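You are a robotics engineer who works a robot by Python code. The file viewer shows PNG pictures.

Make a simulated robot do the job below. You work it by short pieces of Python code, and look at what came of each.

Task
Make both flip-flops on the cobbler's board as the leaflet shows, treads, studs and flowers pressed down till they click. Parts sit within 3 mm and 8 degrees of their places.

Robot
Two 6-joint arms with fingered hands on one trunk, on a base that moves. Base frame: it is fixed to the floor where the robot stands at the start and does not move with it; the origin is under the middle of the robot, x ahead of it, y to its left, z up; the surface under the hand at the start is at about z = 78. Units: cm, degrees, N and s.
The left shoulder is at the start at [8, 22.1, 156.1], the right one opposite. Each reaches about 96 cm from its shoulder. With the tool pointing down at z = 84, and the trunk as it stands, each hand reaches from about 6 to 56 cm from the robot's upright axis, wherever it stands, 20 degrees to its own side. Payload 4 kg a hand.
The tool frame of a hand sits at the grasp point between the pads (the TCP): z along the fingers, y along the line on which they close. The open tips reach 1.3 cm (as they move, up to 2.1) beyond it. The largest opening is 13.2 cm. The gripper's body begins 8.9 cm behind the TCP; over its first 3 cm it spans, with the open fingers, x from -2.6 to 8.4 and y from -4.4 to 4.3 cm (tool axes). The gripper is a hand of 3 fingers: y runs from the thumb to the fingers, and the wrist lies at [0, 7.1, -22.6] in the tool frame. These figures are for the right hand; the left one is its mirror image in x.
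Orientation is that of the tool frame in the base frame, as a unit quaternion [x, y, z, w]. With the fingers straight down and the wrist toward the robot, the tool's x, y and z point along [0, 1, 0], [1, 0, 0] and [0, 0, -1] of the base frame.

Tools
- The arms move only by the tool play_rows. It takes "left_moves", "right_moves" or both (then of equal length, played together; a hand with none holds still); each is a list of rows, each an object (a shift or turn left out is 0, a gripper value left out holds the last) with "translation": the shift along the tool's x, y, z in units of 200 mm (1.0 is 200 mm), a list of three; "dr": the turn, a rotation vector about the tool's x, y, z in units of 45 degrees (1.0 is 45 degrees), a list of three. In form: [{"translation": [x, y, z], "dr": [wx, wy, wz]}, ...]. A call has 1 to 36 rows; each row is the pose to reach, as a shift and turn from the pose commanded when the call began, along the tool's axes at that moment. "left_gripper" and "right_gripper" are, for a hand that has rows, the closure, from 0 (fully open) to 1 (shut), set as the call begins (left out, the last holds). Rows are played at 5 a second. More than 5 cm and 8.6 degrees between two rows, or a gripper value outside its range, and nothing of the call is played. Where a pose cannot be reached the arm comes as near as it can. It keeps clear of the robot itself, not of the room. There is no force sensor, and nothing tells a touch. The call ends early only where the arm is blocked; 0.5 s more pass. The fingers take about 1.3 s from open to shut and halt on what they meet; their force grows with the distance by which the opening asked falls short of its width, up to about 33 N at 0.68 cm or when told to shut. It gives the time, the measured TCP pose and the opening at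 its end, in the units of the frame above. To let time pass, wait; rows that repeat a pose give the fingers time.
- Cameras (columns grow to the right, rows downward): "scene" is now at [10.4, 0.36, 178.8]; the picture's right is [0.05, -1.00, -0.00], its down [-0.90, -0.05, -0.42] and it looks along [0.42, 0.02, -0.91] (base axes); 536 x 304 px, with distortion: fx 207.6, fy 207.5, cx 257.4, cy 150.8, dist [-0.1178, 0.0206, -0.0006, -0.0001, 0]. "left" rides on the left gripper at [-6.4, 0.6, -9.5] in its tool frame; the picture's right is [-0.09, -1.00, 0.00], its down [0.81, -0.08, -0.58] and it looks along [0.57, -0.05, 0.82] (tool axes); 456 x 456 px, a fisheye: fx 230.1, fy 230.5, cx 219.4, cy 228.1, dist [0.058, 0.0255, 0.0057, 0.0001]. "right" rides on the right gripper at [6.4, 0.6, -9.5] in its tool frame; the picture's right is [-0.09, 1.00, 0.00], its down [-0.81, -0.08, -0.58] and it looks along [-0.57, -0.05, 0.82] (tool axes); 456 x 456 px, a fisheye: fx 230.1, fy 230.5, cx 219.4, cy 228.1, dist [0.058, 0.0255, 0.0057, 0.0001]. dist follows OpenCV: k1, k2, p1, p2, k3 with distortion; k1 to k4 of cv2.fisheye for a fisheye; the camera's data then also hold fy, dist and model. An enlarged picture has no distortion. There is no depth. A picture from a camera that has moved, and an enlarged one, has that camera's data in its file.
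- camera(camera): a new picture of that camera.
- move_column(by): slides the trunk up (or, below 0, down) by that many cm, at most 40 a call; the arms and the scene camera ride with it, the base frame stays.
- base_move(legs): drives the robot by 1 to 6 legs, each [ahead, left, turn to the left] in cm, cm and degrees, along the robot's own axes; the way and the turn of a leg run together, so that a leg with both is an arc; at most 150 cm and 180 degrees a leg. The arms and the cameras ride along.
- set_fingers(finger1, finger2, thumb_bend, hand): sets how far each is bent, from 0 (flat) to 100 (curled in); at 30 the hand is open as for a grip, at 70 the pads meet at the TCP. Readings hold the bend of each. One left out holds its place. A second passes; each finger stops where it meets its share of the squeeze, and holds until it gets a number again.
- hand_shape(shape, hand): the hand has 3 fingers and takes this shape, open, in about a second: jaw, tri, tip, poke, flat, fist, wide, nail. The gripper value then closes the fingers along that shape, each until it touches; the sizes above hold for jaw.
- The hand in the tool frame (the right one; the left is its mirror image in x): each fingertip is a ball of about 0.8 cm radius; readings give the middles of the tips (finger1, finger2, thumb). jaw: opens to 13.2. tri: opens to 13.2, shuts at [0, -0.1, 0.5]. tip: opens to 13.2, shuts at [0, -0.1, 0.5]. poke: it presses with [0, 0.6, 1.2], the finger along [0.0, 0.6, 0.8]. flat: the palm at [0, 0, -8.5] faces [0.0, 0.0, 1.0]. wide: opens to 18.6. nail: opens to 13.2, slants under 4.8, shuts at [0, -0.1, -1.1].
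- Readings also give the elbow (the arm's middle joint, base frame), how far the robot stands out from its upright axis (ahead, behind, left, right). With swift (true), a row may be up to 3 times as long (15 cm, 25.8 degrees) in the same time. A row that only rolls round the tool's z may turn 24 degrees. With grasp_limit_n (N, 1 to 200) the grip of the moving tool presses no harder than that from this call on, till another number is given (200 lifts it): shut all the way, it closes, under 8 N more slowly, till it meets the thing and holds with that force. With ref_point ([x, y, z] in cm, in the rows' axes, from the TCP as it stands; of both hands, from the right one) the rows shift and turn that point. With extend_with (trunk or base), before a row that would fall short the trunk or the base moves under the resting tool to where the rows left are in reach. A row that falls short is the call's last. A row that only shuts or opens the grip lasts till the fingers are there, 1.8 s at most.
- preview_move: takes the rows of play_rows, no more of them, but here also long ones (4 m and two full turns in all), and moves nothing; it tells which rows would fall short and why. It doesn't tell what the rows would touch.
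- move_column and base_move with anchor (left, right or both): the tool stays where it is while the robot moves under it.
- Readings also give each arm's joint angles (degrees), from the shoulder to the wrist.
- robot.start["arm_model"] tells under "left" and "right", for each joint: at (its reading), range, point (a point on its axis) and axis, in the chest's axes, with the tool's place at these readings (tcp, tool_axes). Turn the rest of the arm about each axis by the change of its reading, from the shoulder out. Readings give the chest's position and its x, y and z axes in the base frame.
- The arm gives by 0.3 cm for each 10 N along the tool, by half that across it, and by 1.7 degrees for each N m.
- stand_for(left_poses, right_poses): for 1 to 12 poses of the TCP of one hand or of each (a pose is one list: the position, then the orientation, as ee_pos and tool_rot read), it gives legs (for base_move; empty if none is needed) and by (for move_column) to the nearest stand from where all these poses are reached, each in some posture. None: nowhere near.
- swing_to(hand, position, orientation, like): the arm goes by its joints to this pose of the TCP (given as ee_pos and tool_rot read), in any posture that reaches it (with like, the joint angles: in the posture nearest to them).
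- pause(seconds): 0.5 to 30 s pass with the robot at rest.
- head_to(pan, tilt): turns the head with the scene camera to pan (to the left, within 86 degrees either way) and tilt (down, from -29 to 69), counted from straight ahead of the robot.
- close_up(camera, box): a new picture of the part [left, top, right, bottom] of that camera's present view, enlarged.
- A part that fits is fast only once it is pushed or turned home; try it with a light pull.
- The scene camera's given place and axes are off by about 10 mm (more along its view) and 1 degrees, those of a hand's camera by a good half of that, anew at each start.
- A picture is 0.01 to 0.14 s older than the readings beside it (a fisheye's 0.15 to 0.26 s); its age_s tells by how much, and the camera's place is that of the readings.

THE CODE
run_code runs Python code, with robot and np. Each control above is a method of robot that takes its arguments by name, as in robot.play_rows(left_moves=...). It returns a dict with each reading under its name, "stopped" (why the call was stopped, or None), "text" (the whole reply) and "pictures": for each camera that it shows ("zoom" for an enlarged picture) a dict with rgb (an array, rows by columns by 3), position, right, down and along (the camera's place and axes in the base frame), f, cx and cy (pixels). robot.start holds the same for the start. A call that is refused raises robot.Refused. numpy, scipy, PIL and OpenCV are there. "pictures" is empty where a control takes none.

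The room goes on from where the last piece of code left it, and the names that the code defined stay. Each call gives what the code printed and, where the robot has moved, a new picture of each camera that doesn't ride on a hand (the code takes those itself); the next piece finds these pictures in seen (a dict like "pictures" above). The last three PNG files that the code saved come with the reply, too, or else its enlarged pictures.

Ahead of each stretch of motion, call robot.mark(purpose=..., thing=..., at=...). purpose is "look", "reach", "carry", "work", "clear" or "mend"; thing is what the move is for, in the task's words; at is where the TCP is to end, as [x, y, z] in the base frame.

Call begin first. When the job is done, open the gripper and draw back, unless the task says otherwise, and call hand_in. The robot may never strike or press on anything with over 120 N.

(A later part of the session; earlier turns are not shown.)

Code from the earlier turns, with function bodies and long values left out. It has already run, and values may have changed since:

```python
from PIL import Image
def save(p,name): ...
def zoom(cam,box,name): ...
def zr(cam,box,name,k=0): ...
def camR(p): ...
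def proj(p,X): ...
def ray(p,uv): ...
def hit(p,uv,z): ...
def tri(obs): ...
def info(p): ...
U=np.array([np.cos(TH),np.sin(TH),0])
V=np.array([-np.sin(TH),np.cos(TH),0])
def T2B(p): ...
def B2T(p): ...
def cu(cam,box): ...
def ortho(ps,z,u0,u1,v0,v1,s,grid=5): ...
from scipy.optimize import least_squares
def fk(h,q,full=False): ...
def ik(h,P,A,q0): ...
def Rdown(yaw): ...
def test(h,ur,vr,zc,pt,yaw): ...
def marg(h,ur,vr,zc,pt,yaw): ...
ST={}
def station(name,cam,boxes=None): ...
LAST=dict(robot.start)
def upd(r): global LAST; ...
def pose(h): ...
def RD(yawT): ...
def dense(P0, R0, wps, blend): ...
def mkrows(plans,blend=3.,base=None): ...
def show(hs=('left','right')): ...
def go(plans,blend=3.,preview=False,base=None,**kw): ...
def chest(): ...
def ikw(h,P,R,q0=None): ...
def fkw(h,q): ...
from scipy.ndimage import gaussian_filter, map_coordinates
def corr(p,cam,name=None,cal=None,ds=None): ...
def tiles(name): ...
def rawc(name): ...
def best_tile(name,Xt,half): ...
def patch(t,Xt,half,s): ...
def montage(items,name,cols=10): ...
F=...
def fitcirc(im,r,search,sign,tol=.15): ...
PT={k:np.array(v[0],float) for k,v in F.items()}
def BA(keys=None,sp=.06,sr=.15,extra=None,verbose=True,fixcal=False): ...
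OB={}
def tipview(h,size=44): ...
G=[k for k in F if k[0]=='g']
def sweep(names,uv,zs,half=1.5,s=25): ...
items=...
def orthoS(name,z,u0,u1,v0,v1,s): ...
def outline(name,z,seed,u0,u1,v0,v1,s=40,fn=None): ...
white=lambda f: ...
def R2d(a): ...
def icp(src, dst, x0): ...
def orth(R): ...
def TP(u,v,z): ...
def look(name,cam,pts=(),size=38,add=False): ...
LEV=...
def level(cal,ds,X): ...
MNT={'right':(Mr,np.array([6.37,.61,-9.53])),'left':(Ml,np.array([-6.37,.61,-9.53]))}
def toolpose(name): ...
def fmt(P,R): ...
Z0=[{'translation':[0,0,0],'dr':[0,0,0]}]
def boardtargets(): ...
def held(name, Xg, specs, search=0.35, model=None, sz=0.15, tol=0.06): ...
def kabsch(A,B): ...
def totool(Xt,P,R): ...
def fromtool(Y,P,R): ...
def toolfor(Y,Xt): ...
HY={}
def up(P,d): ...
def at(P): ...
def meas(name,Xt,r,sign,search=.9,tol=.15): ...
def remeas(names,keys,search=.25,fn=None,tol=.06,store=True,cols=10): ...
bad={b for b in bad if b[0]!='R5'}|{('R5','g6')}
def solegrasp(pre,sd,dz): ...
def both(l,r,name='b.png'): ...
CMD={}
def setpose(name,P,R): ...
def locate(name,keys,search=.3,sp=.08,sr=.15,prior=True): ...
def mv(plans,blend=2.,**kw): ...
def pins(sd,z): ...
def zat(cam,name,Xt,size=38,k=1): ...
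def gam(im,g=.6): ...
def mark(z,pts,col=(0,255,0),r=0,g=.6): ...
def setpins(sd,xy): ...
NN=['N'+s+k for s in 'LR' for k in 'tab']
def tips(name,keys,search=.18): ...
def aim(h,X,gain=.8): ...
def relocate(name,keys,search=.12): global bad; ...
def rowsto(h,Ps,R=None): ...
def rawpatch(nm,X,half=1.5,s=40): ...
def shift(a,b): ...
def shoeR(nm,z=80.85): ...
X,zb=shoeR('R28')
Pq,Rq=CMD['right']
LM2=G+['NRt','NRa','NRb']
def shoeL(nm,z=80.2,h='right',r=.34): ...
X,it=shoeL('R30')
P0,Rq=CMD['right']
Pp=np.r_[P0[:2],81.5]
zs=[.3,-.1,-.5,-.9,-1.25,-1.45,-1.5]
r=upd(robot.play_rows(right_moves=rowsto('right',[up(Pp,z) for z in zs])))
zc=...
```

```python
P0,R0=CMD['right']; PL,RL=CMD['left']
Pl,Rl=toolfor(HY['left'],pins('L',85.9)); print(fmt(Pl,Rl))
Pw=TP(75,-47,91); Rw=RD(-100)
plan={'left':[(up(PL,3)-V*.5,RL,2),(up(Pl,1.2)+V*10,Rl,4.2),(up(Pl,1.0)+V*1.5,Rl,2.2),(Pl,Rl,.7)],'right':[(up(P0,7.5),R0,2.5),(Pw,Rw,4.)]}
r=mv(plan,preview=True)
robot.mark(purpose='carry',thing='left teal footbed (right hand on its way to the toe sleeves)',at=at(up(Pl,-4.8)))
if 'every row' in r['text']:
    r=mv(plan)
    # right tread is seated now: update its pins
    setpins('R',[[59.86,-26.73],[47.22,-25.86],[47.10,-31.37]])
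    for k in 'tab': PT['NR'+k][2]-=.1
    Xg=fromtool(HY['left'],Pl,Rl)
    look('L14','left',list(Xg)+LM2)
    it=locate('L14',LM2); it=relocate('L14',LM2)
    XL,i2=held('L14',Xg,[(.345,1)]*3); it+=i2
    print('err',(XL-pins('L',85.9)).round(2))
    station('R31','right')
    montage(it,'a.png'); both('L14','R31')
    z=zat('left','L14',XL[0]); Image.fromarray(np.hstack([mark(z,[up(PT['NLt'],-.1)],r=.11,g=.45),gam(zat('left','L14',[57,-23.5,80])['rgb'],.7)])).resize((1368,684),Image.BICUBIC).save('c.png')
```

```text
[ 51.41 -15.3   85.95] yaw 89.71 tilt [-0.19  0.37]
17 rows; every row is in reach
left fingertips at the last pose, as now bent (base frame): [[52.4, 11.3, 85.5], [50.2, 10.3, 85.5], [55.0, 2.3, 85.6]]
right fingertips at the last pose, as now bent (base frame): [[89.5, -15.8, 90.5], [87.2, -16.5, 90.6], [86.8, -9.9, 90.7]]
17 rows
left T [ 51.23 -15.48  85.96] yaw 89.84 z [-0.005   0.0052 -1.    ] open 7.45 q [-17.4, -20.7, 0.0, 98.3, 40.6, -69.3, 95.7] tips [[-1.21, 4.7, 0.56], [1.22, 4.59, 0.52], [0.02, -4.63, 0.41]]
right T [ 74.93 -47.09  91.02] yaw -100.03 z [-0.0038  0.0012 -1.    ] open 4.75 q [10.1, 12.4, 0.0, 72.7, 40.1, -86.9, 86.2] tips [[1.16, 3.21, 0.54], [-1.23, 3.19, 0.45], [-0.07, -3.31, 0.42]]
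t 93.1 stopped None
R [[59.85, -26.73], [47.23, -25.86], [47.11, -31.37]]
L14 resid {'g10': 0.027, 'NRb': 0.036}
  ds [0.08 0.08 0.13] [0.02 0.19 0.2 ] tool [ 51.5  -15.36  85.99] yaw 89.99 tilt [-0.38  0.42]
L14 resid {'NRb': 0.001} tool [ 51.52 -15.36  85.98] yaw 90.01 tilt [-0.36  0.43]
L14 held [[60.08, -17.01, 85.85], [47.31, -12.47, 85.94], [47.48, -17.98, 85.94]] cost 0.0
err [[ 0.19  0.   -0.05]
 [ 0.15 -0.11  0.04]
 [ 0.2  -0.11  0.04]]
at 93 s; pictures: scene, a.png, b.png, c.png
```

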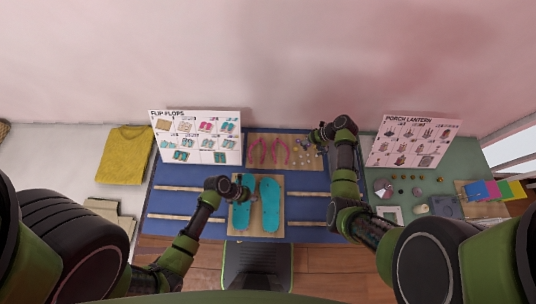

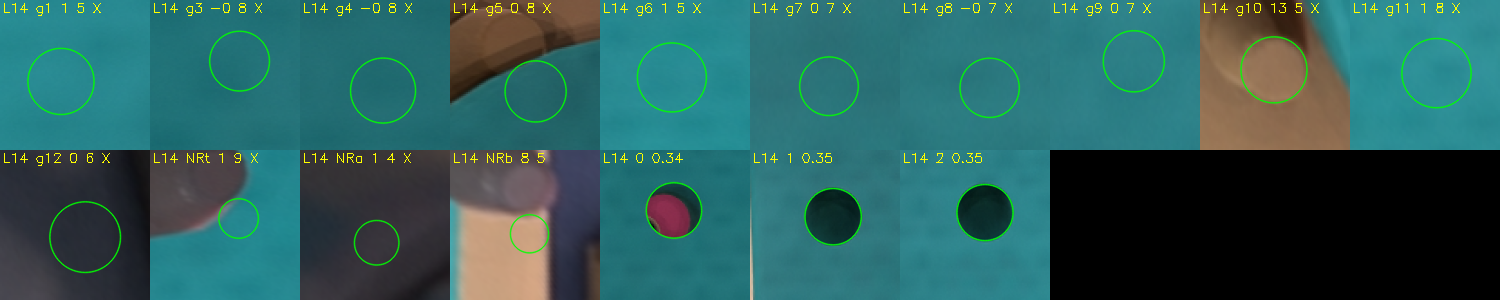

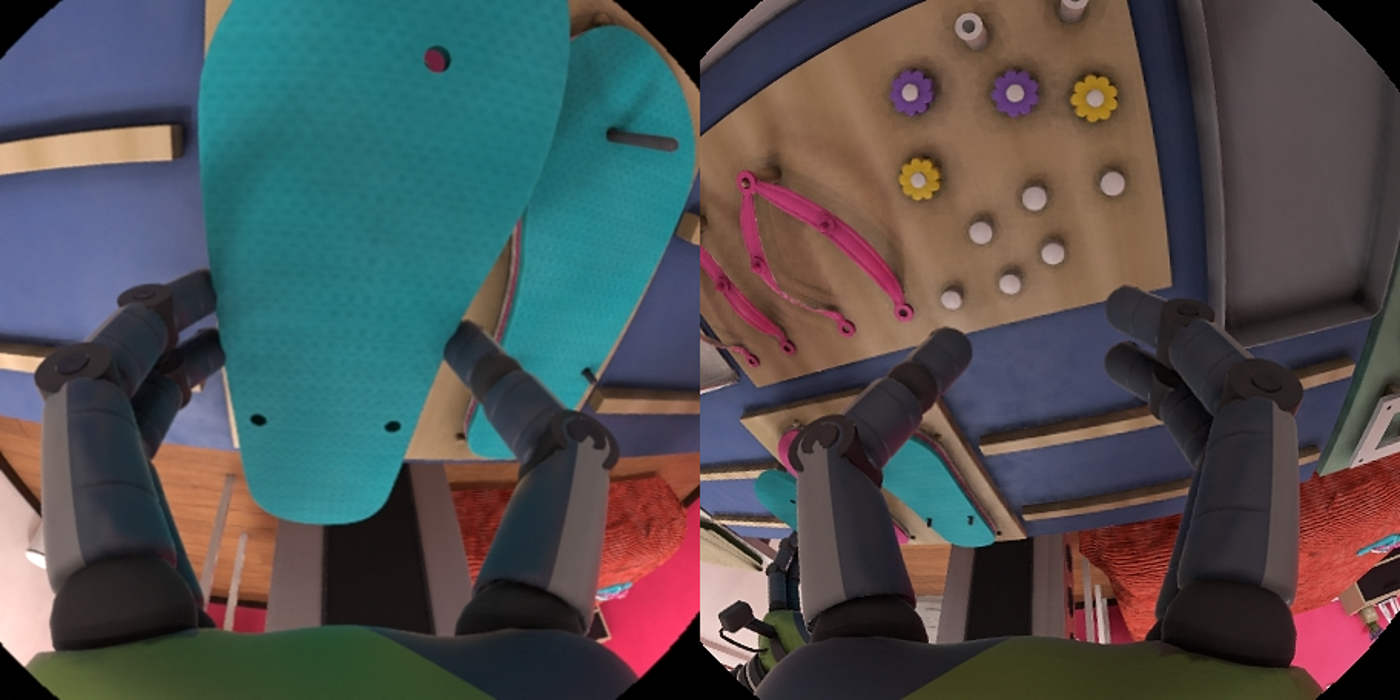

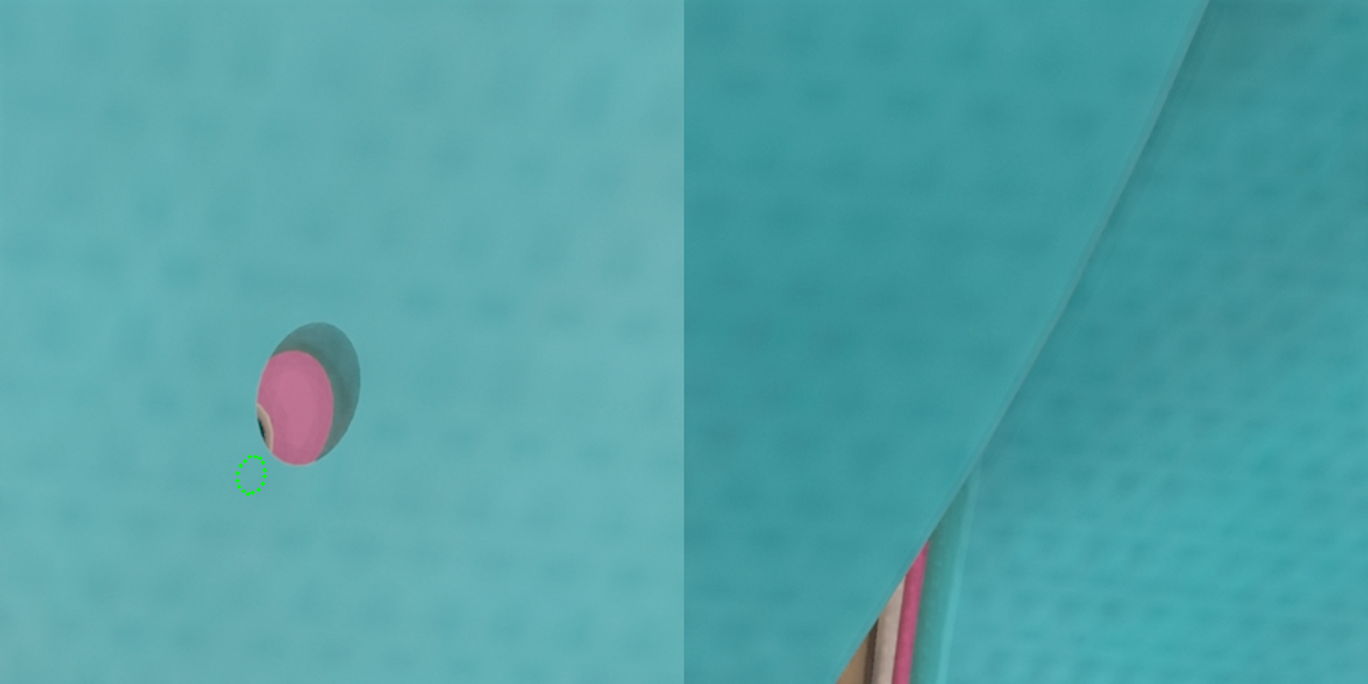

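```python
def fitcirc(im,r,search,sign,tol=.15):
    f=im.astype(float); n=im.shape[0]//2; sg=max(1.,r*.06)
    gy=np.stack([gaussian_filter(f[...,c],sg,order=(1,0)) for c in range(3)],-1); gx=np.stack([gaussian_filter(f[...,c],sg,order=(0,1)) for c in range(3)],-1)
    an=np.linspace(0,2*np.pi,48,endpoint=False); ca,sa=np.cos(an),np.sin(an)
    def resp(x,y,ca,sa,order=0,tang=False):
        a=np.stack([map_coordinates(gx[...,c],[y,x],order=order,mode='nearest') for c in range(3)],-1); b=np.stack([map_coordinates(gy[...,c],[y,x],order=order,mode='nearest') for c in range(3)],-1)
        ca=np.asarray(ca)[...,None]; sa=np.asarray(sa)[...,None]; v=a*ca+b*sa; t=np.linalg.norm(-a*sa+b*ca,axis=-1)/1.7
        v=np.linalg.norm(v,axis=-1)/1.7 if sign==0 else np.maximum(sign*v.mean(-1),0)
        return np.maximum(v-1.0*t,0) if tang else v
    g=np.arange(-search,search+1,1); best=(-1,)
    for rr in r*np.linspace(1-tol,1+tol,3):
        x=n+g[None,:,None]+rr*ca+0*g[:,None,None]; y=n+g[:,None,None]+rr*sa+0*g[None,:,None]
        sc=np.log1p(resp(x,y,ca,sa,tang=True)/.35).mean(-1); i,j=np.unravel_index(sc.argmax(),sc.shape)
        if sc[i,j]>best[0]: best=(sc[i,j],n+g[j],n+g[i],rr)
    _,cx,cy,rr=best
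    for w in(.14,.1):
        rs=rr+np.linspace(-w,w,25)*r
        v=resp(cx+rs[None]*ca[:,None],cy+rs[None]*sa[:,None],ca[:,None],sa[:,None],1)
        k=v.argmax(1); e=rs[k]; wt=np.sqrt(np.minimum(v.max(1)/(np.median(v.max(1))+1e-9),1))*((k>0)&(k<24))+1e-3; px=cx+e*ca; py=cy+e*sa
        res=least_squares(lambda p:np.r_[(np.hypot(px-p[0],py-p[1])-p[2])*wt,(p[2]-rr)*.5],[cx,cy,rr],loss='cauchy',f_scale=r*.03); cx,cy,rr=res.x
    return cx,cy,rr,np.median(abs(np.hypot(px-cx,py-cy)-rr))
CMD['left']=(Pl,Rl)
bad={b for b in bad if b[0]!='L14'}
K=['g5','g10','NRt','NRb']
it=locate('L14',K,search=.3); it+=relocate('L14',K)
XL,i2=held('L14',Xg,[(.345,1)]*3); it+=i2
print('err',(XL-pins('L',85.9)).round(2)); montage([(a,gam(b)) for a,b in it],'a.png',8)
z=zat('left','L14',XL[0]); Image.fromarray(mark(z,[up(PT['NLt'],-.1)],r=.11,g=.45)).resize((912,912),Image.BICUBIC).save('c.png')
```

```text
L14 resid {'g10': 0.021, 'NRt': 0.006, 'NRb': 0.019}
  ds [-0.09 -0.1  -0.02] [-0.13 -0.03  0.04] tool [ 51.29 -15.47  85.84] yaw 89.84 tilt [-0.24  0.2 ]
L14 resid {'g10': 0.008, 'NRb': 0.008} tool [ 51.25 -15.51  85.8 ] yaw 89.81 tilt [-0.2   0.17]
L14 held [[59.81, -17.18, 85.73], [47.05, -12.6, 85.74], [47.2, -18.11, 85.77]] cost 0.6
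err [[-0.09 -0.17 -0.17]
 [-0.11 -0.24 -0.16]
 [-0.07 -0.24 -0.13]]
at 93 s; pictures: a.png, c.png
```

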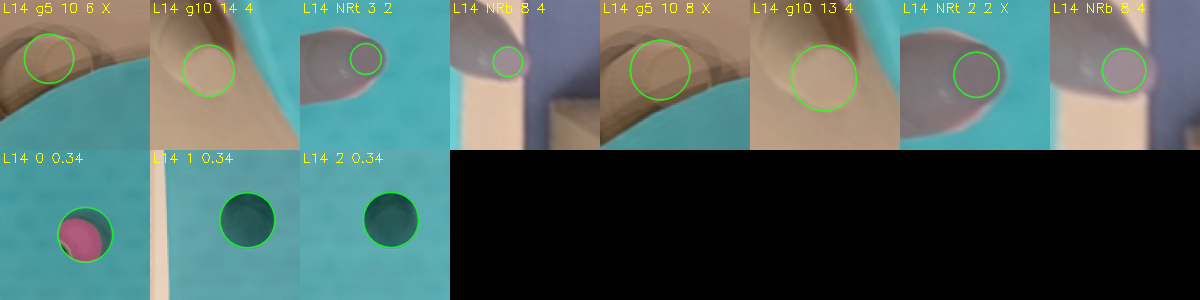

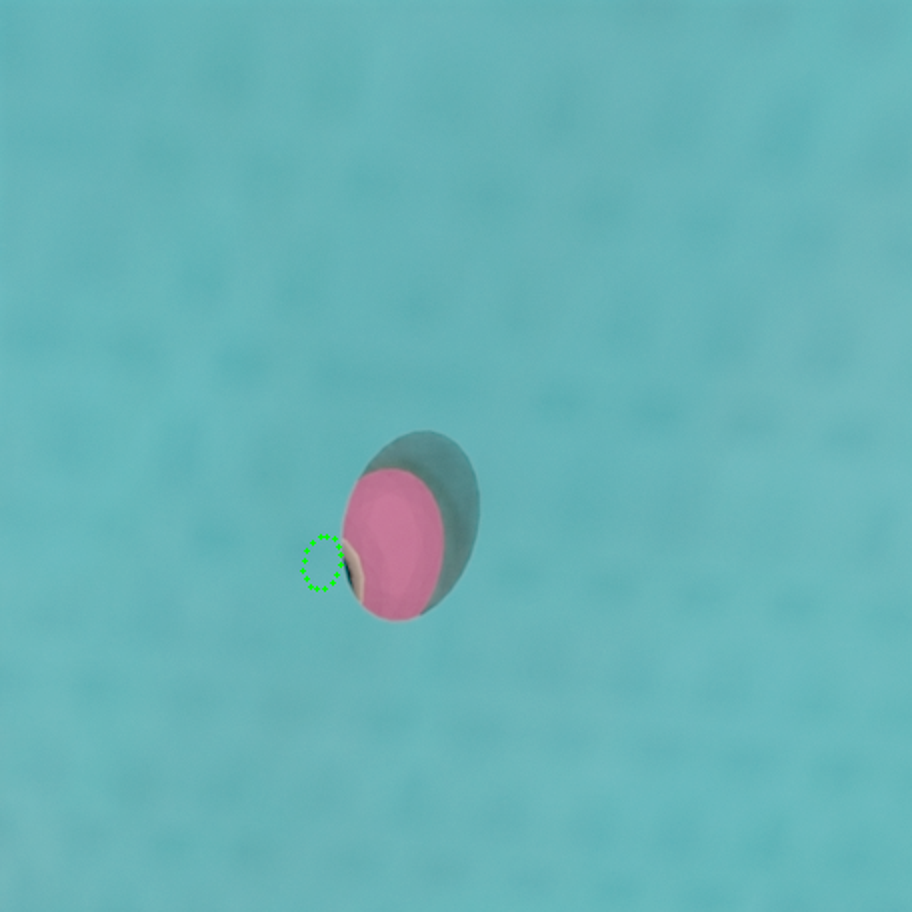

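```python
HY['left']=totool(XL,*CMD['left'])
P0,R0=CMD['left']; CMD['left']=(P0+T2B([.09,.06,0]),R0)
P1,R1=aim('left',pins('L',85.55),.75); P2,_=aim('left',pins('L',81.2),.75); print(fmt(P1,R1))
robot.mark(purpose='carry',thing='left teal footbed',at=at(P2))
r=mv({'left':[(P1,R1,.3),(P2,R1,.7)]},blend=.1)
Xg=fromtool(HY['left'],P2,R1)
look('L15','left',list(Xg)+LM2+['NLt','NLa','NLb'])
it=locate('L15',LM2); it=relocate('L15',LM2)
XL,i2=held('L15',Xg,[(.345,1)]*3); it+=i2
TL,i2=tips('L15',['NLt','NLa','NLb'],search=.3); it+=i2
montage(it,'a.png')
Image.fromarray(np.hstack([mark(zat('left','L15',PT['NL'+k]),[PT['NL'+k]],r=.11,g=.45) for k in 'tab'])).save('c.png')
```

```text
[ 51.35 -15.33  85.61] yaw 89.48 tilt [-0.04  0.43]
9 rows
left T [ 51.29 -15.27  81.45] yaw 89.37 z [ 6.000e-04  1.210e-02 -9.999e-01] open 7.45 q [-17.5, -18.1, 0.0, 88.4, 42.3, -63.8, 90.2] tips [[-1.21, 4.7, 0.56], [1.22, 4.59, 0.52], [0.02, -4.63, 0.41]]
t 95.2 stopped None
L15 resid {'g4': 0.017, 'g5': 0.181, 'g10': 0.001}
  ds [ 0.03 -0.   -0.05] [-0.15 -0.08  0.03] tool [ 51.31 -15.28  81.35] yaw 89.42 tilt [-0.09  0.5 ]
L15 resid {'g4': 0.0, 'g10': 0.0} tool [ 51.32 -15.28  81.35] yaw 89.42 tilt [-0.09  0.5 ]
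L15 held [[59.87, -16.99, 81.39], [47.14, -12.34, 81.3], [47.26, -17.86, 81.3]] cost 0.4
L15 NLt [-0.05  0.06] c 7.0; L15 NLa [ 0.18 -0.05] c 35.8; L15 NLb [0.17 0.05] c 9.4;
at 95 s; pictures: scene, a.png, c.png
```

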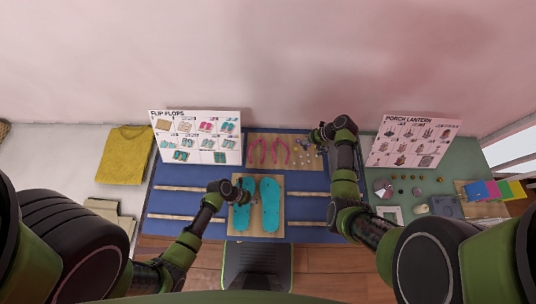

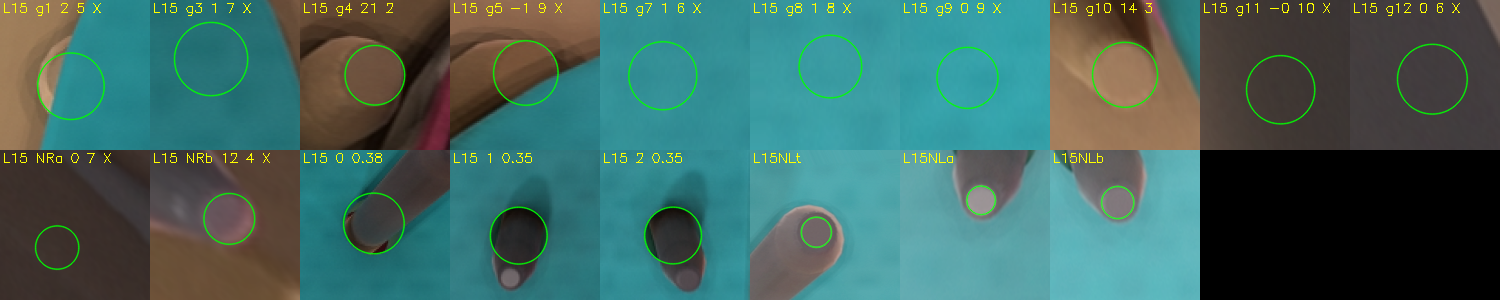

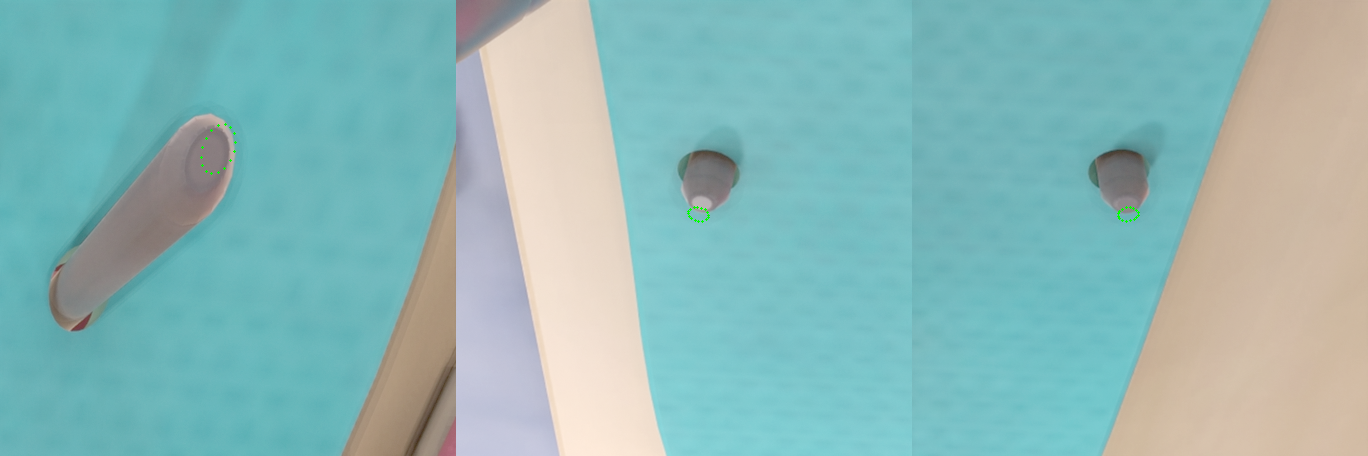

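```python
robot.mark(purpose='clear',thing='left teal footbed',at=at(TP(63,5,92)))
r=upd(robot.play_rows(left_moves=Z0,left_gripper=.28))
look('L16','left',list(pins('L',80.85))+LM2+['NLt','NLa','NLb'])
it=locate('L16',LM2); it=relocate('L16',LM2)
XL,i2=held('L16',pins('L',80.85),[(.345,1)]*3); it+=i2
TL,i2=tips('L16',['NLt','NLa','NLb'],search=.3); it+=i2
montage(it,'a.png')
print([[marg('left',21.0,-23.5,zc,(63,5,92),y) for y in(140,150,158,166)] for zc in(156,141)])
PL,RL=CMD['left']
plan={'left':[(up(PL,5),RL,2.5),(TP(55,-5,90),RD(115),4),(TP(63,5,92),RD(158),4.)]}
r=mv(plan,preview=True,blend=4)
```

```text
L16 resid {'g1': 0.017, 'g4': 0.018, 'NRb': 0.013}
  ds [ 0.03  0.02 -0.16] [-0.19 -0.05 -0.18] tool [ 51.3  -15.22  81.24] yaw 89.21 tilt [-0.14  0.49]
L16 resid {'g4': 0.006, 'g10': 0.017, 'NRb': 0.027} tool [ 51.28 -15.25  81.23] yaw 89.23 tilt [-0.09  0.48]
L16 held [[59.9, -17.01, 80.76], [47.18, -12.32, 80.72], [47.28, -17.83, 80.74]] cost 0.3
L16 NLt [-0.05  0.02] c 6.7; L16 NLa [ 0.23 -0.07] c 36.3; L16 NLb [0.19 0.04] c 7.3; 
[[43, 44, 40, 30], [22, 21, 20, 19]]
14 rows; every row is in reach
left fingertips at the last pose, as now bent (base frame): [[50.0, 30.9, 91.7], [50.2, 28.5, 91.7], [61.3, 30.1, 91.9]]
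at 96 s; pictures: scene, a.png
```

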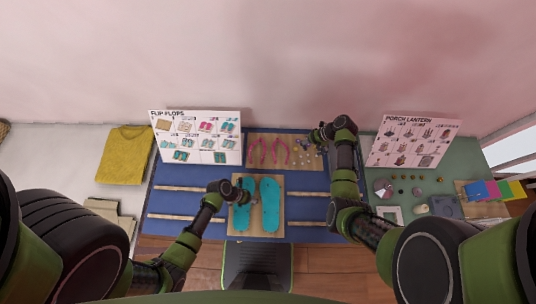

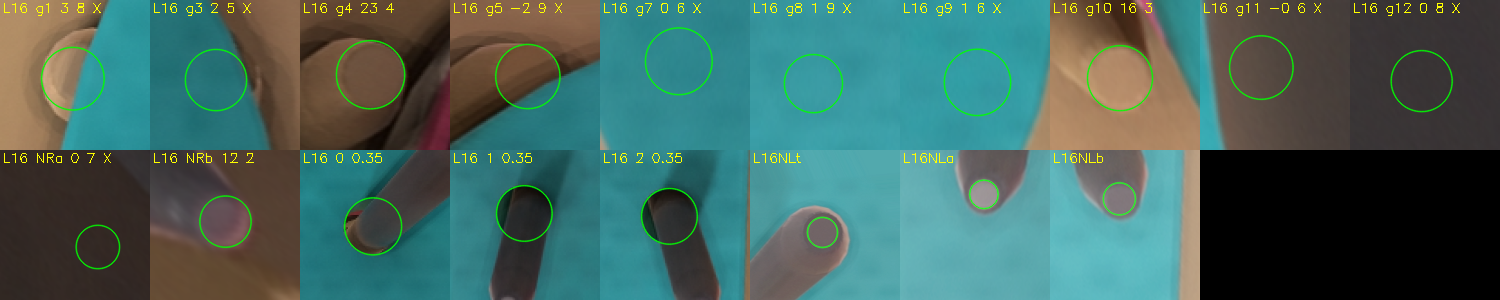

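```python
r=mv(plan,blend=4,left_gripper=0.)
robot.mark(purpose='reach',thing='toe sleeve',at=at(TP(87,-47.5,81)))
r=upd(robot.move_column(by=-15,anchor='both')); print(r['text']); show()
r=upd(robot.hand_shape(shape='tri',hand='right')); show(['right'])
station('L17','left'); station('R32','right'); ST['L17']['read']=dict(LAST); ST['R32']['read']=dict(LAST)
ST['S4']=dict(cam='scene',raw=robot.camera(camera='scene')['pictures']['scene'],tiles=[cu('scene',[x,y,x+90,y+51]) for x in (215,285) for y in (100,135,170,205)])
both('L17','R32')
Image.fromarray(ortho([rawc('S4')]+tiles('S4'),80.8,35,93,-58,-6,18)).save('a.png')
```

```text
14 rows
left T [63.05  5.08 92.25] yaw 157.92 z [ 3.0e-04  4.5e-03 -1.0e+00] open 13.08 q [19.3, -14.9, 0.0, 104.6, 28.6, -60.4, 131.5] tips [[-1.15, 7.38, 0.53], [1.16, 7.35, 0.47], [0.01, -7.44, 0.41]]
t 99.8 stopped None
time: 102.7
left_ee_pos: [55.4, 29.95, 92.35]
left_tool_rot: [0.717, -0.697, -0.003, -0.001]
left_opening: 13.08
left_shape: jaw
left_bend: [30.0, 30.0, 31.0]
left_fingertips: [[-1.15, 7.38, 0.53], [1.16, 7.35, 0.47], [0.01, -7.44, 0.41]]
left_joint angles: [19.3, -12.4, 0.0, 127.9, 24.8, -83.5, 143.5]
left_elbow: [24.17, 7.79, 103.63]
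right_ee_pos: [87.53, -12.76, 90.88]
right_tool_rot: [0.993, 0.119, -0.001, 0.0]
right_opening: 4.75
right_shape: jaw
right_bend: [56.0, 56.0, 56.0]
right_fingertips: [[1.16, 3.21, 0.54], [-1.23, 3.19, 0.45], [-0.07, -3.31, 0.42]]
right_joint angles: [10.1, 12.8, 0.0, 97.4, 41.9, -105.8, 102.8]
right_elbow: [56.16, -27.27, 105.48]
trunk travel left (down, up): [-66.3, 17.7]
robot x, y, heading: [28.92, -12.78, 23.2]
stands out: [62.9, 29.0, 37.8, 35.7]
chest position: [28.9, -12.73, 141.16]
chest axes: [[0.92, 0.3918, -0.0018], [-0.3918, 0.92, 0.0], [0.0017, 0.0007, 1.0]]
head pan, tilt: [3.1, 64.8]
left T [62.77  5.16 92.35] yaw 157.92 z [-4.0e-04  6.3e-03 -1.0e+00] open 13.08 q [19.3, -12.4, 0.0, 127.9, 24.8, -83.5, 143.5] tips [[-1.15, 7.38, 0.53], [1.16, 7.35, 0.47], [0.01, -7.44, 0.41]]
right T [ 75.02 -46.87  90.88] yaw -100.03 z [-1.9e-03  6.0e-04 -1.0e+00] open 4.75 q [10.1, 12.8, 0.0, 97.4, 41.9, -105.8, 102.8] tips [[1.16, 3.21, 0.54], [-1.23, 3.19, 0.45], [-0.07, -3.31, 0.42]]
t 102.7 stopped None
right T [ 75.02 -46.87  90.84] yaw -100.03 z [-0.0038  0.0012 -1.    ] open 13.07 q [10.1, 12.8, 0.0, 97.3, 41.9, -105.8, 102.7] tips [[1.25, 7.19, 0.63], [-1.2, 7.14, 0.64], [0.08, -7.36, 0.45]]
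t 103.5 stopped None
at 104 s; pictures: scene, b.png, a.png
```

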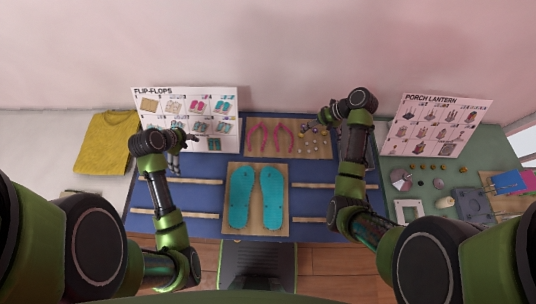

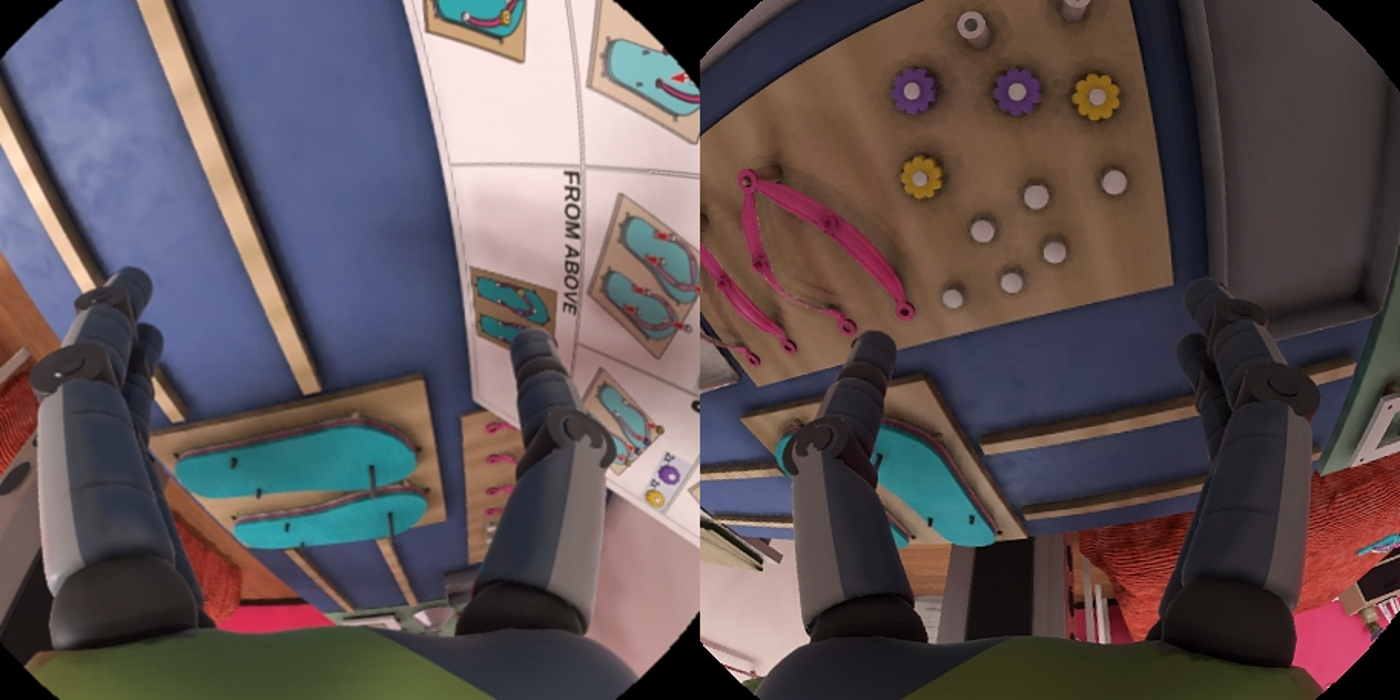

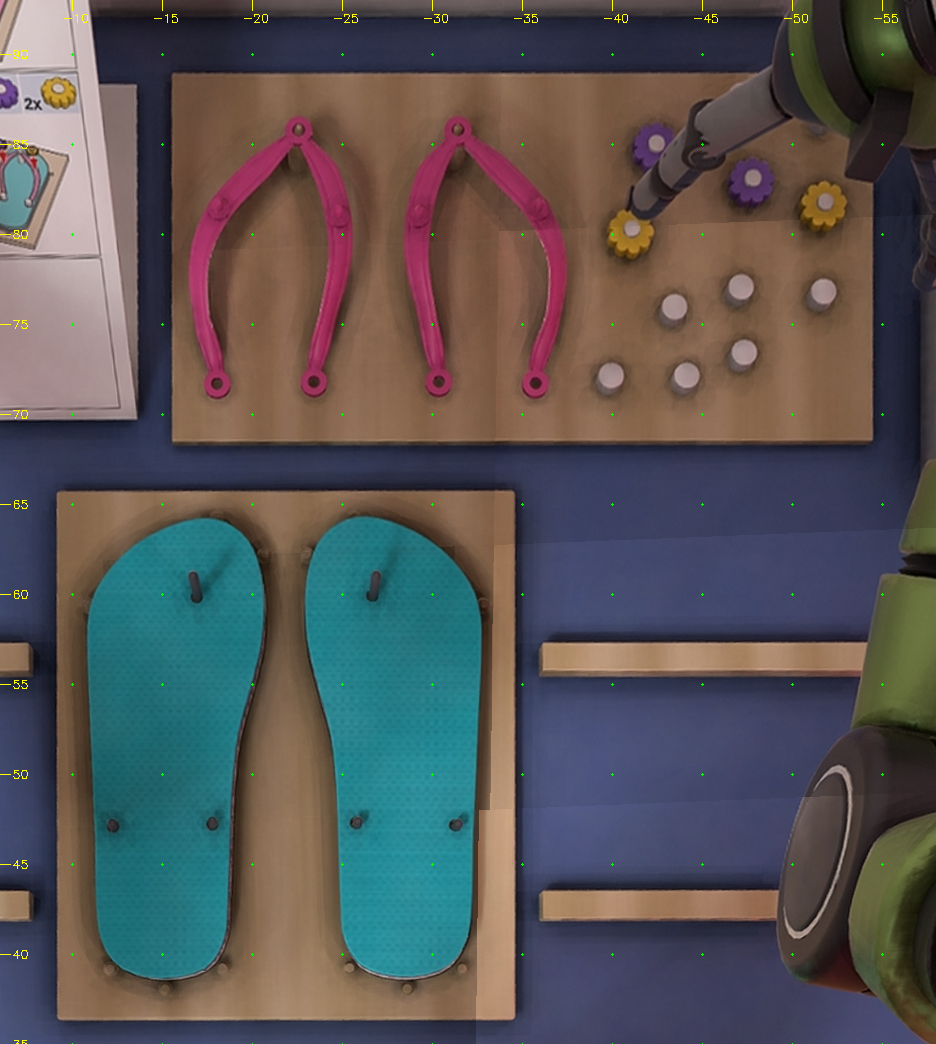

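```python
new={'fy1':([81.1,-41.3,79.3],.48,-1),'fy2':([82.6,-52.3,79.3],.48,-1),'fp1':([85.9,-42.9,79.3],.48,-1),'fp2':([83.9,-48.2,79.3],.48,-1),
     'v1':([87.6,-47.2,81.0],.56,-1),'v2':([87.6,-52.4,81.0],.56,-1),'kL':([85.6,-22.6,81.3],.34,1),'kR':([85.6,-31.4,81.3],.34,1)}
for k,v in new.items(): F[k]=v; PT[k]=np.array(v[0],float)
SS=['s%d'%i for i in range(1,7)]; EE=['eLa','eLb','eRa','eRb']
CMD['right']=(Pw,Rw)
it=locate('R31',SS+EE,search=.4); it=locate('R32',SS+EE,search=.4,prior=False); it2=locate('S4',SS+EE+G,search=.4)
items=[]
for nm in('R31','R32','S1','S2','S4','L0','R0'):
    for k in new:
        m=meas(nm,PT[k],F[k][1],F[k][2],search=.6,tol=.12)
        if m: items.append((nm+' '+k+' %.2f%s'%(m['r'],'' if m['ok'] else 'X'),gam(m['vis'],.8))); OB[nm,k]=m
montage(items,'a.png')
a=zr('right',[130,0,260,100],'b.png'); a=zr('right',[10,90,160,240],'c.png')
```

```text
R31 resid {'s1': 0.006, 's2': 0.004, 's3': 0.007, 's4': 0.011, 's5': 0.019, 's6': 0.004, 'eLa': 0.012, 'eLb': 0.002, 'eRa': 0.015, 'eRb': 0.037}
  ds [ 0.08  0.04 -0.02] [ 0.14 -0.18  0.05] tool [ 75.08 -47.15  90.91] yaw -99.88 tilt [0.1  0.01]
R32 resid {'s1': 0.001, 's2': 0.003, 's3': 0.005, 's4': 0.013, 's5': 0.02, 's6': 0.023, 'eLa': 0.018, 'eLb': 0.002, 'eRa': 0.017, 'eRb': 0.044}
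  ds [ 0.09 -0.13 -0.09] [-0.05 -0.17  0.06] tool [ 75.06 -47.01  90.97] yaw -99.90 tilt [-0.03 -0.05]
S4 resid {'s1': 0.008, 's2': 0.008, 's3': 0.003, 's4': 0.007, 's5': 0.003, 's6': 0.003, 'eLa': 0.013, 'eLb': 0.016, 'eRa': 0.018, 'eRb': 0.016, 'g1': 0.146, 'g3': 0.015, 'g4': 0.018, 'g8': 0.035, 'g9': 0.017, 'g10': 0.011, 'g11': 0.007, 'g12': 0.011}
Traceback (most recent call last):
  File "code64", line 7, in <module>
    it=locate('R31',SS+EE,search=.4); it=locate('R32',SS+EE,search=.4,prior=False); it2=locate('S4',SS+EE+G,search=.4)
                                                                                        ~~~~~~^^^^^^^^^^^^^^^^^^^^^^^^
  File "code32", line 23, in locate
    print('  ds',x[:3].round(2),np.degrees(x[3:]).round(2),'tool',fmt(*toolpose(name)))
                                                                       ~~~~~~~~^^^^^^
  File "code25", line 15, in toolpose
    pos=p['position']-R@CAL[h][:3]; Rt=R@MNT[h][0].T
                                         ~~~^^^
KeyError: 'scene'
at 104 s; pictures: none, as the robot has not moved
```

```python
MNT['scene']=(np.eye(3),np.zeros(3))
items=[]
for nm in('R31','R32','S1','S2','S4','L0','R0'):
    for k in new:
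        m=meas(nm,PT[k],F[k][1],F[k][2],search=.6,tol=.12)
        if m: items.append((nm+' '+k+' %.2f%s'%(m['r'],'' if m['ok'] else 'X'),gam(m['vis'],.8))); OB[nm,k]=m
montage(items,'a.png')
a=zr('right',[130,0,260,100],'b.png'); a=zr('right',[10,90,160,240],'c.png')
```

```text
at 104 s; pictures: a.png, b.png, c.png
```

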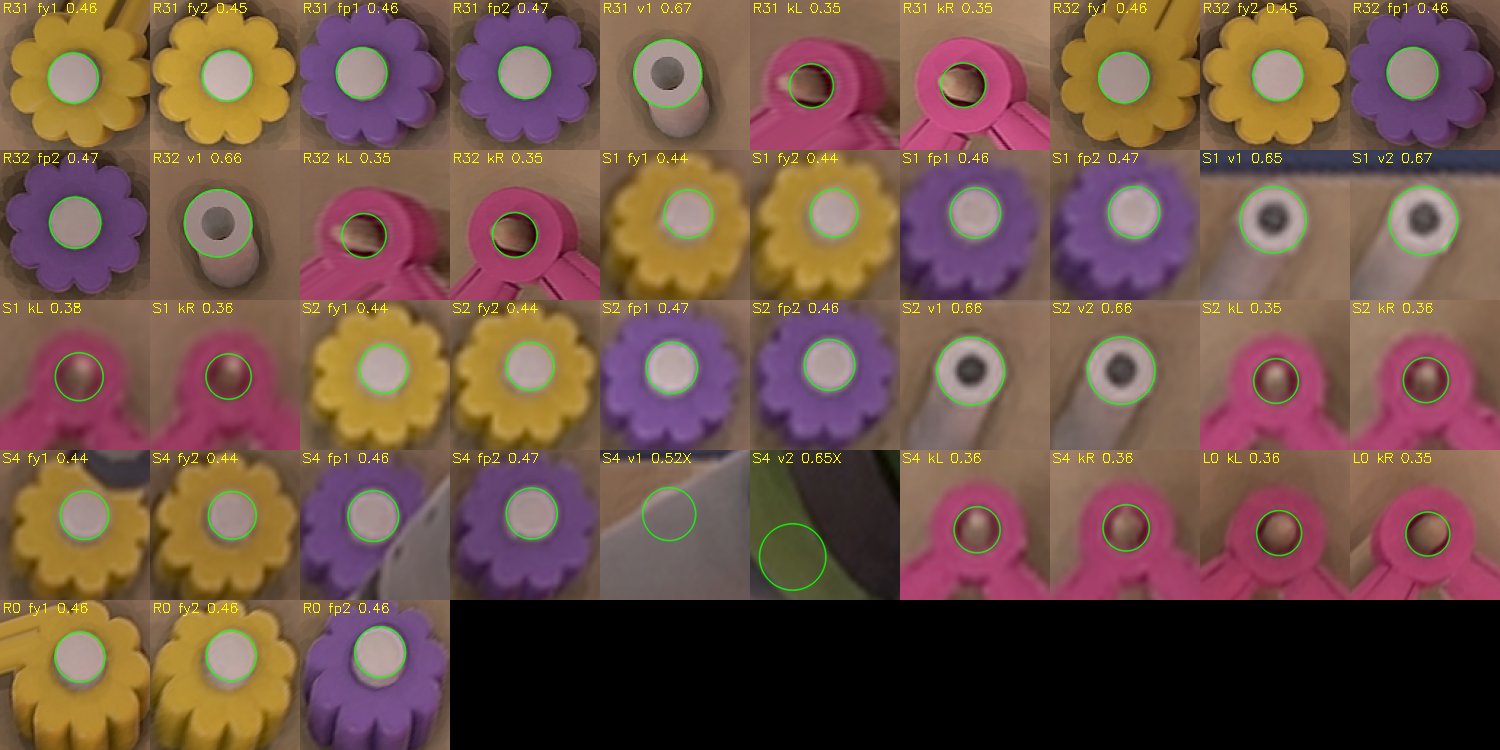

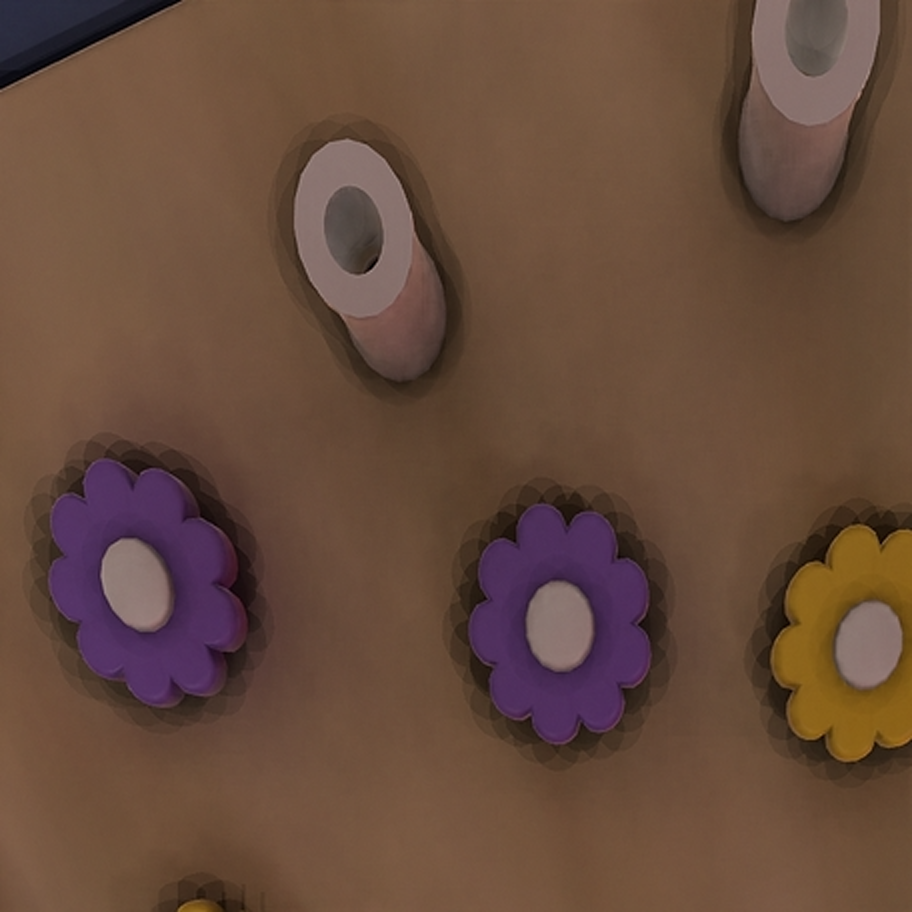

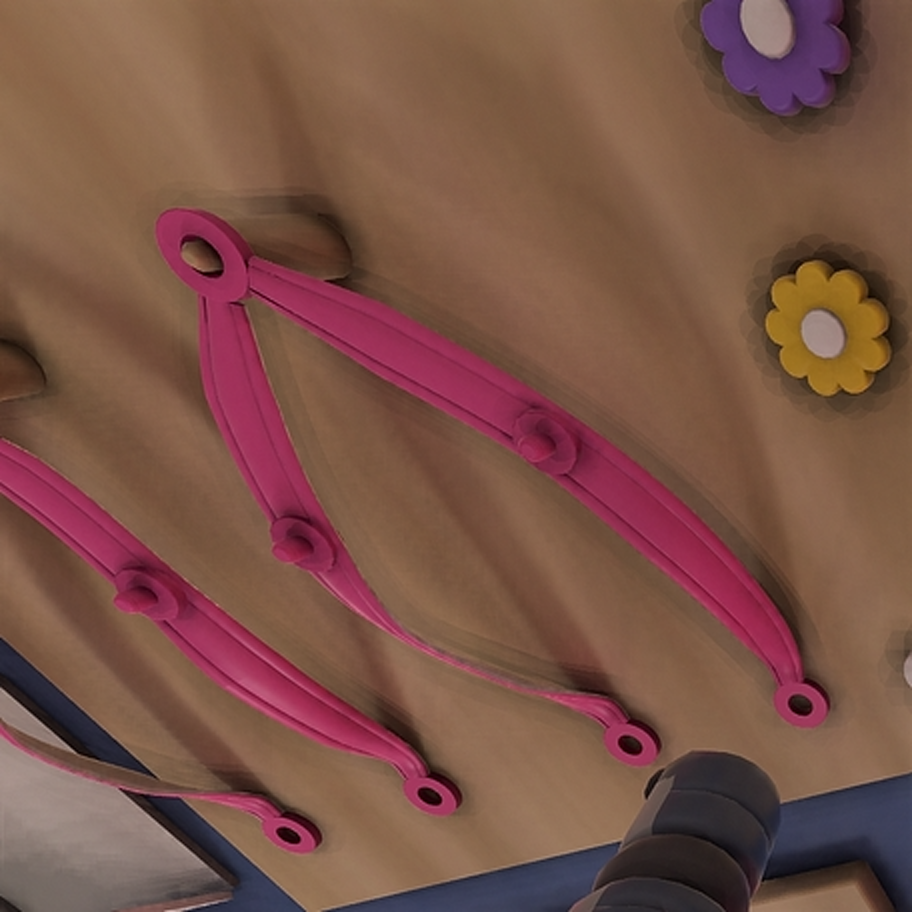

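```python
for k in(('S4','v1'),('S4','v2'),('S1','kL'),('S1','kR')): OB.pop(k,None)
for k in('v1','v2'): F[k]=(None,.65,-1)
for k in('fy1','fy2','fp1','fp2'): F[k]=(None,.455,-1)
setpins('L',[[59.88,-17.0],[47.17,-12.36],[47.28,-17.86]])
for k in 'tab': PT['NL'+k][2]-=.12
look('L17','left',G+NN,add=True)
CMD['left']=pose('left')
it=locate('L17',G+NN+EE,search=.4); it=relocate('L17',G+NN+EE,search=.15); montage([(a,gam(b,.8)) for a,b in it],'a.png')
use=['L0','L1','L2','L3','R0','R1','R2','R3','S1','S2','S4','R31','R32','L17']
LEV['f']=lambda k:k[0]=='f'; LEV['v']=lambda k:k[0]=='v'; LEV['k']=lambda k:k[0]=='k'
old={k:v.copy() for k,v in PT.items()}
ks=BA(keys={o for o in OB if o[0] in use and o[1][0] not in 'NWQ'},extra=level,sp=.08,sr=.12)
for k in ks:
    if k[0] in 'gfvkse': print(k,PT[k].round(2),(PT[k]-old[k]).round(2) if k[0]=='g' else '',end=';')
```

```text
L [[59.89, -17.0], [47.16, -12.35], [47.27, -17.86]]
L17 resid {'g1': 0.013, 'g2': 0.016, 'g4': 0.021, 'g7': 0.002, 'eLa': 0.002, 'eLb': 0.006, 'eRa': 0.013, 'eRb': 0.012}
  ds [-0.06  0.05  0.03] [ 0.06 -0.06  0.03] tool [62.97  5.14 92.19] yaw 158.05 tilt [0.06 0.3 ]
L17 resid {'g1': 0.013, 'g2': 0.012, 'g4': 0.022, 'g7': 0.007, 'NLa': 0.019, 'eLa': 0.001, 'eLb': 0.004, 'eRa': 0.011, 'eRb': 0.014} tool [62.97  5.14 92.18] yaw 158.05 tilt [0.05 0.28]
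left [-0.07  0.19 -0.32] [0.51 0.12 0.04] sd [0.03 0.03 0.05] [0.07 0.07 0.07]
right [ 0.09 -0.39 -0.51] [-0.28 -0.71 -0.19] sd [0.03 0.03 0.05] [0.07 0.07 0.07]
scene [ 0.3  -1.09  1.42] [-0.06 -0.14  0.23] sd [0.13 0.13 0.1 ] [0.1  0.1  0.09]
L0 [-0.03 -0.01  0.05] [ 0.    0.03 -0.02] | L1 [ 0.06 -0.04  0.1 ] [ 0.01 -0.11 -0.01] | L17 [-0.02  0.02  0.  ] [-0.02 -0.02 -0.02] | L2 [-0.15  0.1  -0.03] [ 0.02  0.03 -0.01] | L3 [ 0.04 -0.02  0.03] [-0.02  0.08 -0.02] | R0 [-0.03  0.06 -0.11] [-0.04  0.02  0.01] | R1 [ 0.09 -0.   -0.01] [-0.08 -0.11  0.04] | R2 [-0.08 -0.02  0.09] [ 0.03  0.08 -0.04] | R3 [ 0.02 -0.03  0.01] [ 0.02  0.03 -0.03] | R31 [ 0.05  0.07 -0.02] [ 0.07 -0.01  0.01] | R32 [ 0.03 -0.12 -0.09] [-0.06 -0.08  0.03] | S1 [-0.    0.01  0.  ] [ 0.02 -0.02  0.01] | S2 [ 0.   -0.02  0.01] [-0.01  0.02  0.01] | S4 [ 0.02  0.02 -0.02] [-0.02 -0.01 -0.02] | 
med 0.006 worst [('S4', 'kR', np.float64(0.03)), ('S1', 'g3', np.float64(0.03)), ('S1', 'pLt', np.float64(0.03)), ('L0', 'g4', np.float64(0.03)), ('S4', 'g8', np.float64(0.03)), ('S1', 's6', np.float64(0.03))]
eLa [ 72.66 -17.97  78.87] ;eLb [ 72.76 -23.46  78.88] ;eRa [ 72.77 -30.55  78.88] ;eRb [ 72.66 -36.05  78.89] ;fp1 [ 85.79 -42.73  79.7 ] ;fp2 [ 83.84 -48.16  79.7 ] ;fy1 [ 81.   -41.36  79.7 ] ;fy2 [ 82.5  -52.23  79.7 ] ;g1 [ 59.88 -10.76  79.71] [-0.01 -0.01  0.07];g10 [ 39.43 -25.47  79.71] [0.02 0.01 0.07];g11 [ 38.28 -28.69  79.69] [0.02 0.01 0.07];g12 [ 39.4  -31.79  79.69] [0.02 0.02 0.07];g2 [ 64.74 -17.98  79.71] [-0.02 -0.01  0.08];g3 [ 62.71 -20.65  79.7 ] [-0.02 -0.    0.07];g4 [ 62.71 -23.07  79.71] [-0.02  0.01  0.07];g5 [ 64.74 -25.74  79.69] [-0.03  0.01  0.07];g6 [ 59.89 -32.96  79.71] [-0.02  0.02  0.07];g7 [ 39.39 -11.98  79.71] [ 0.02 -0.01  0.07];g8 [ 38.26 -15.06  79.71] [ 0.02 -0.01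  0.07];g9 [ 39.43 -18.3   79.7 ] [ 0.02 -0.01  0.07];kL [ 85.34 -22.63  81.51] ;kR [ 85.35 -31.37  81.51] ;s1 [ 72.84 -40.23  79.44] ;s2 [ 72.84 -44.5   79.45] ;s3 [ 74.15 -47.74  79.44] ;s4 [ 76.71 -43.81  79.45] ;s5 [ 77.85 -47.57  79.43] ;s6 [ 77.59 -52.21  79.44] ;v1 [ 87.5  -47.03  81.21] ;v2 [ 87.5  -52.22  81.21] ;
at 104 s; pictures: a.png
```

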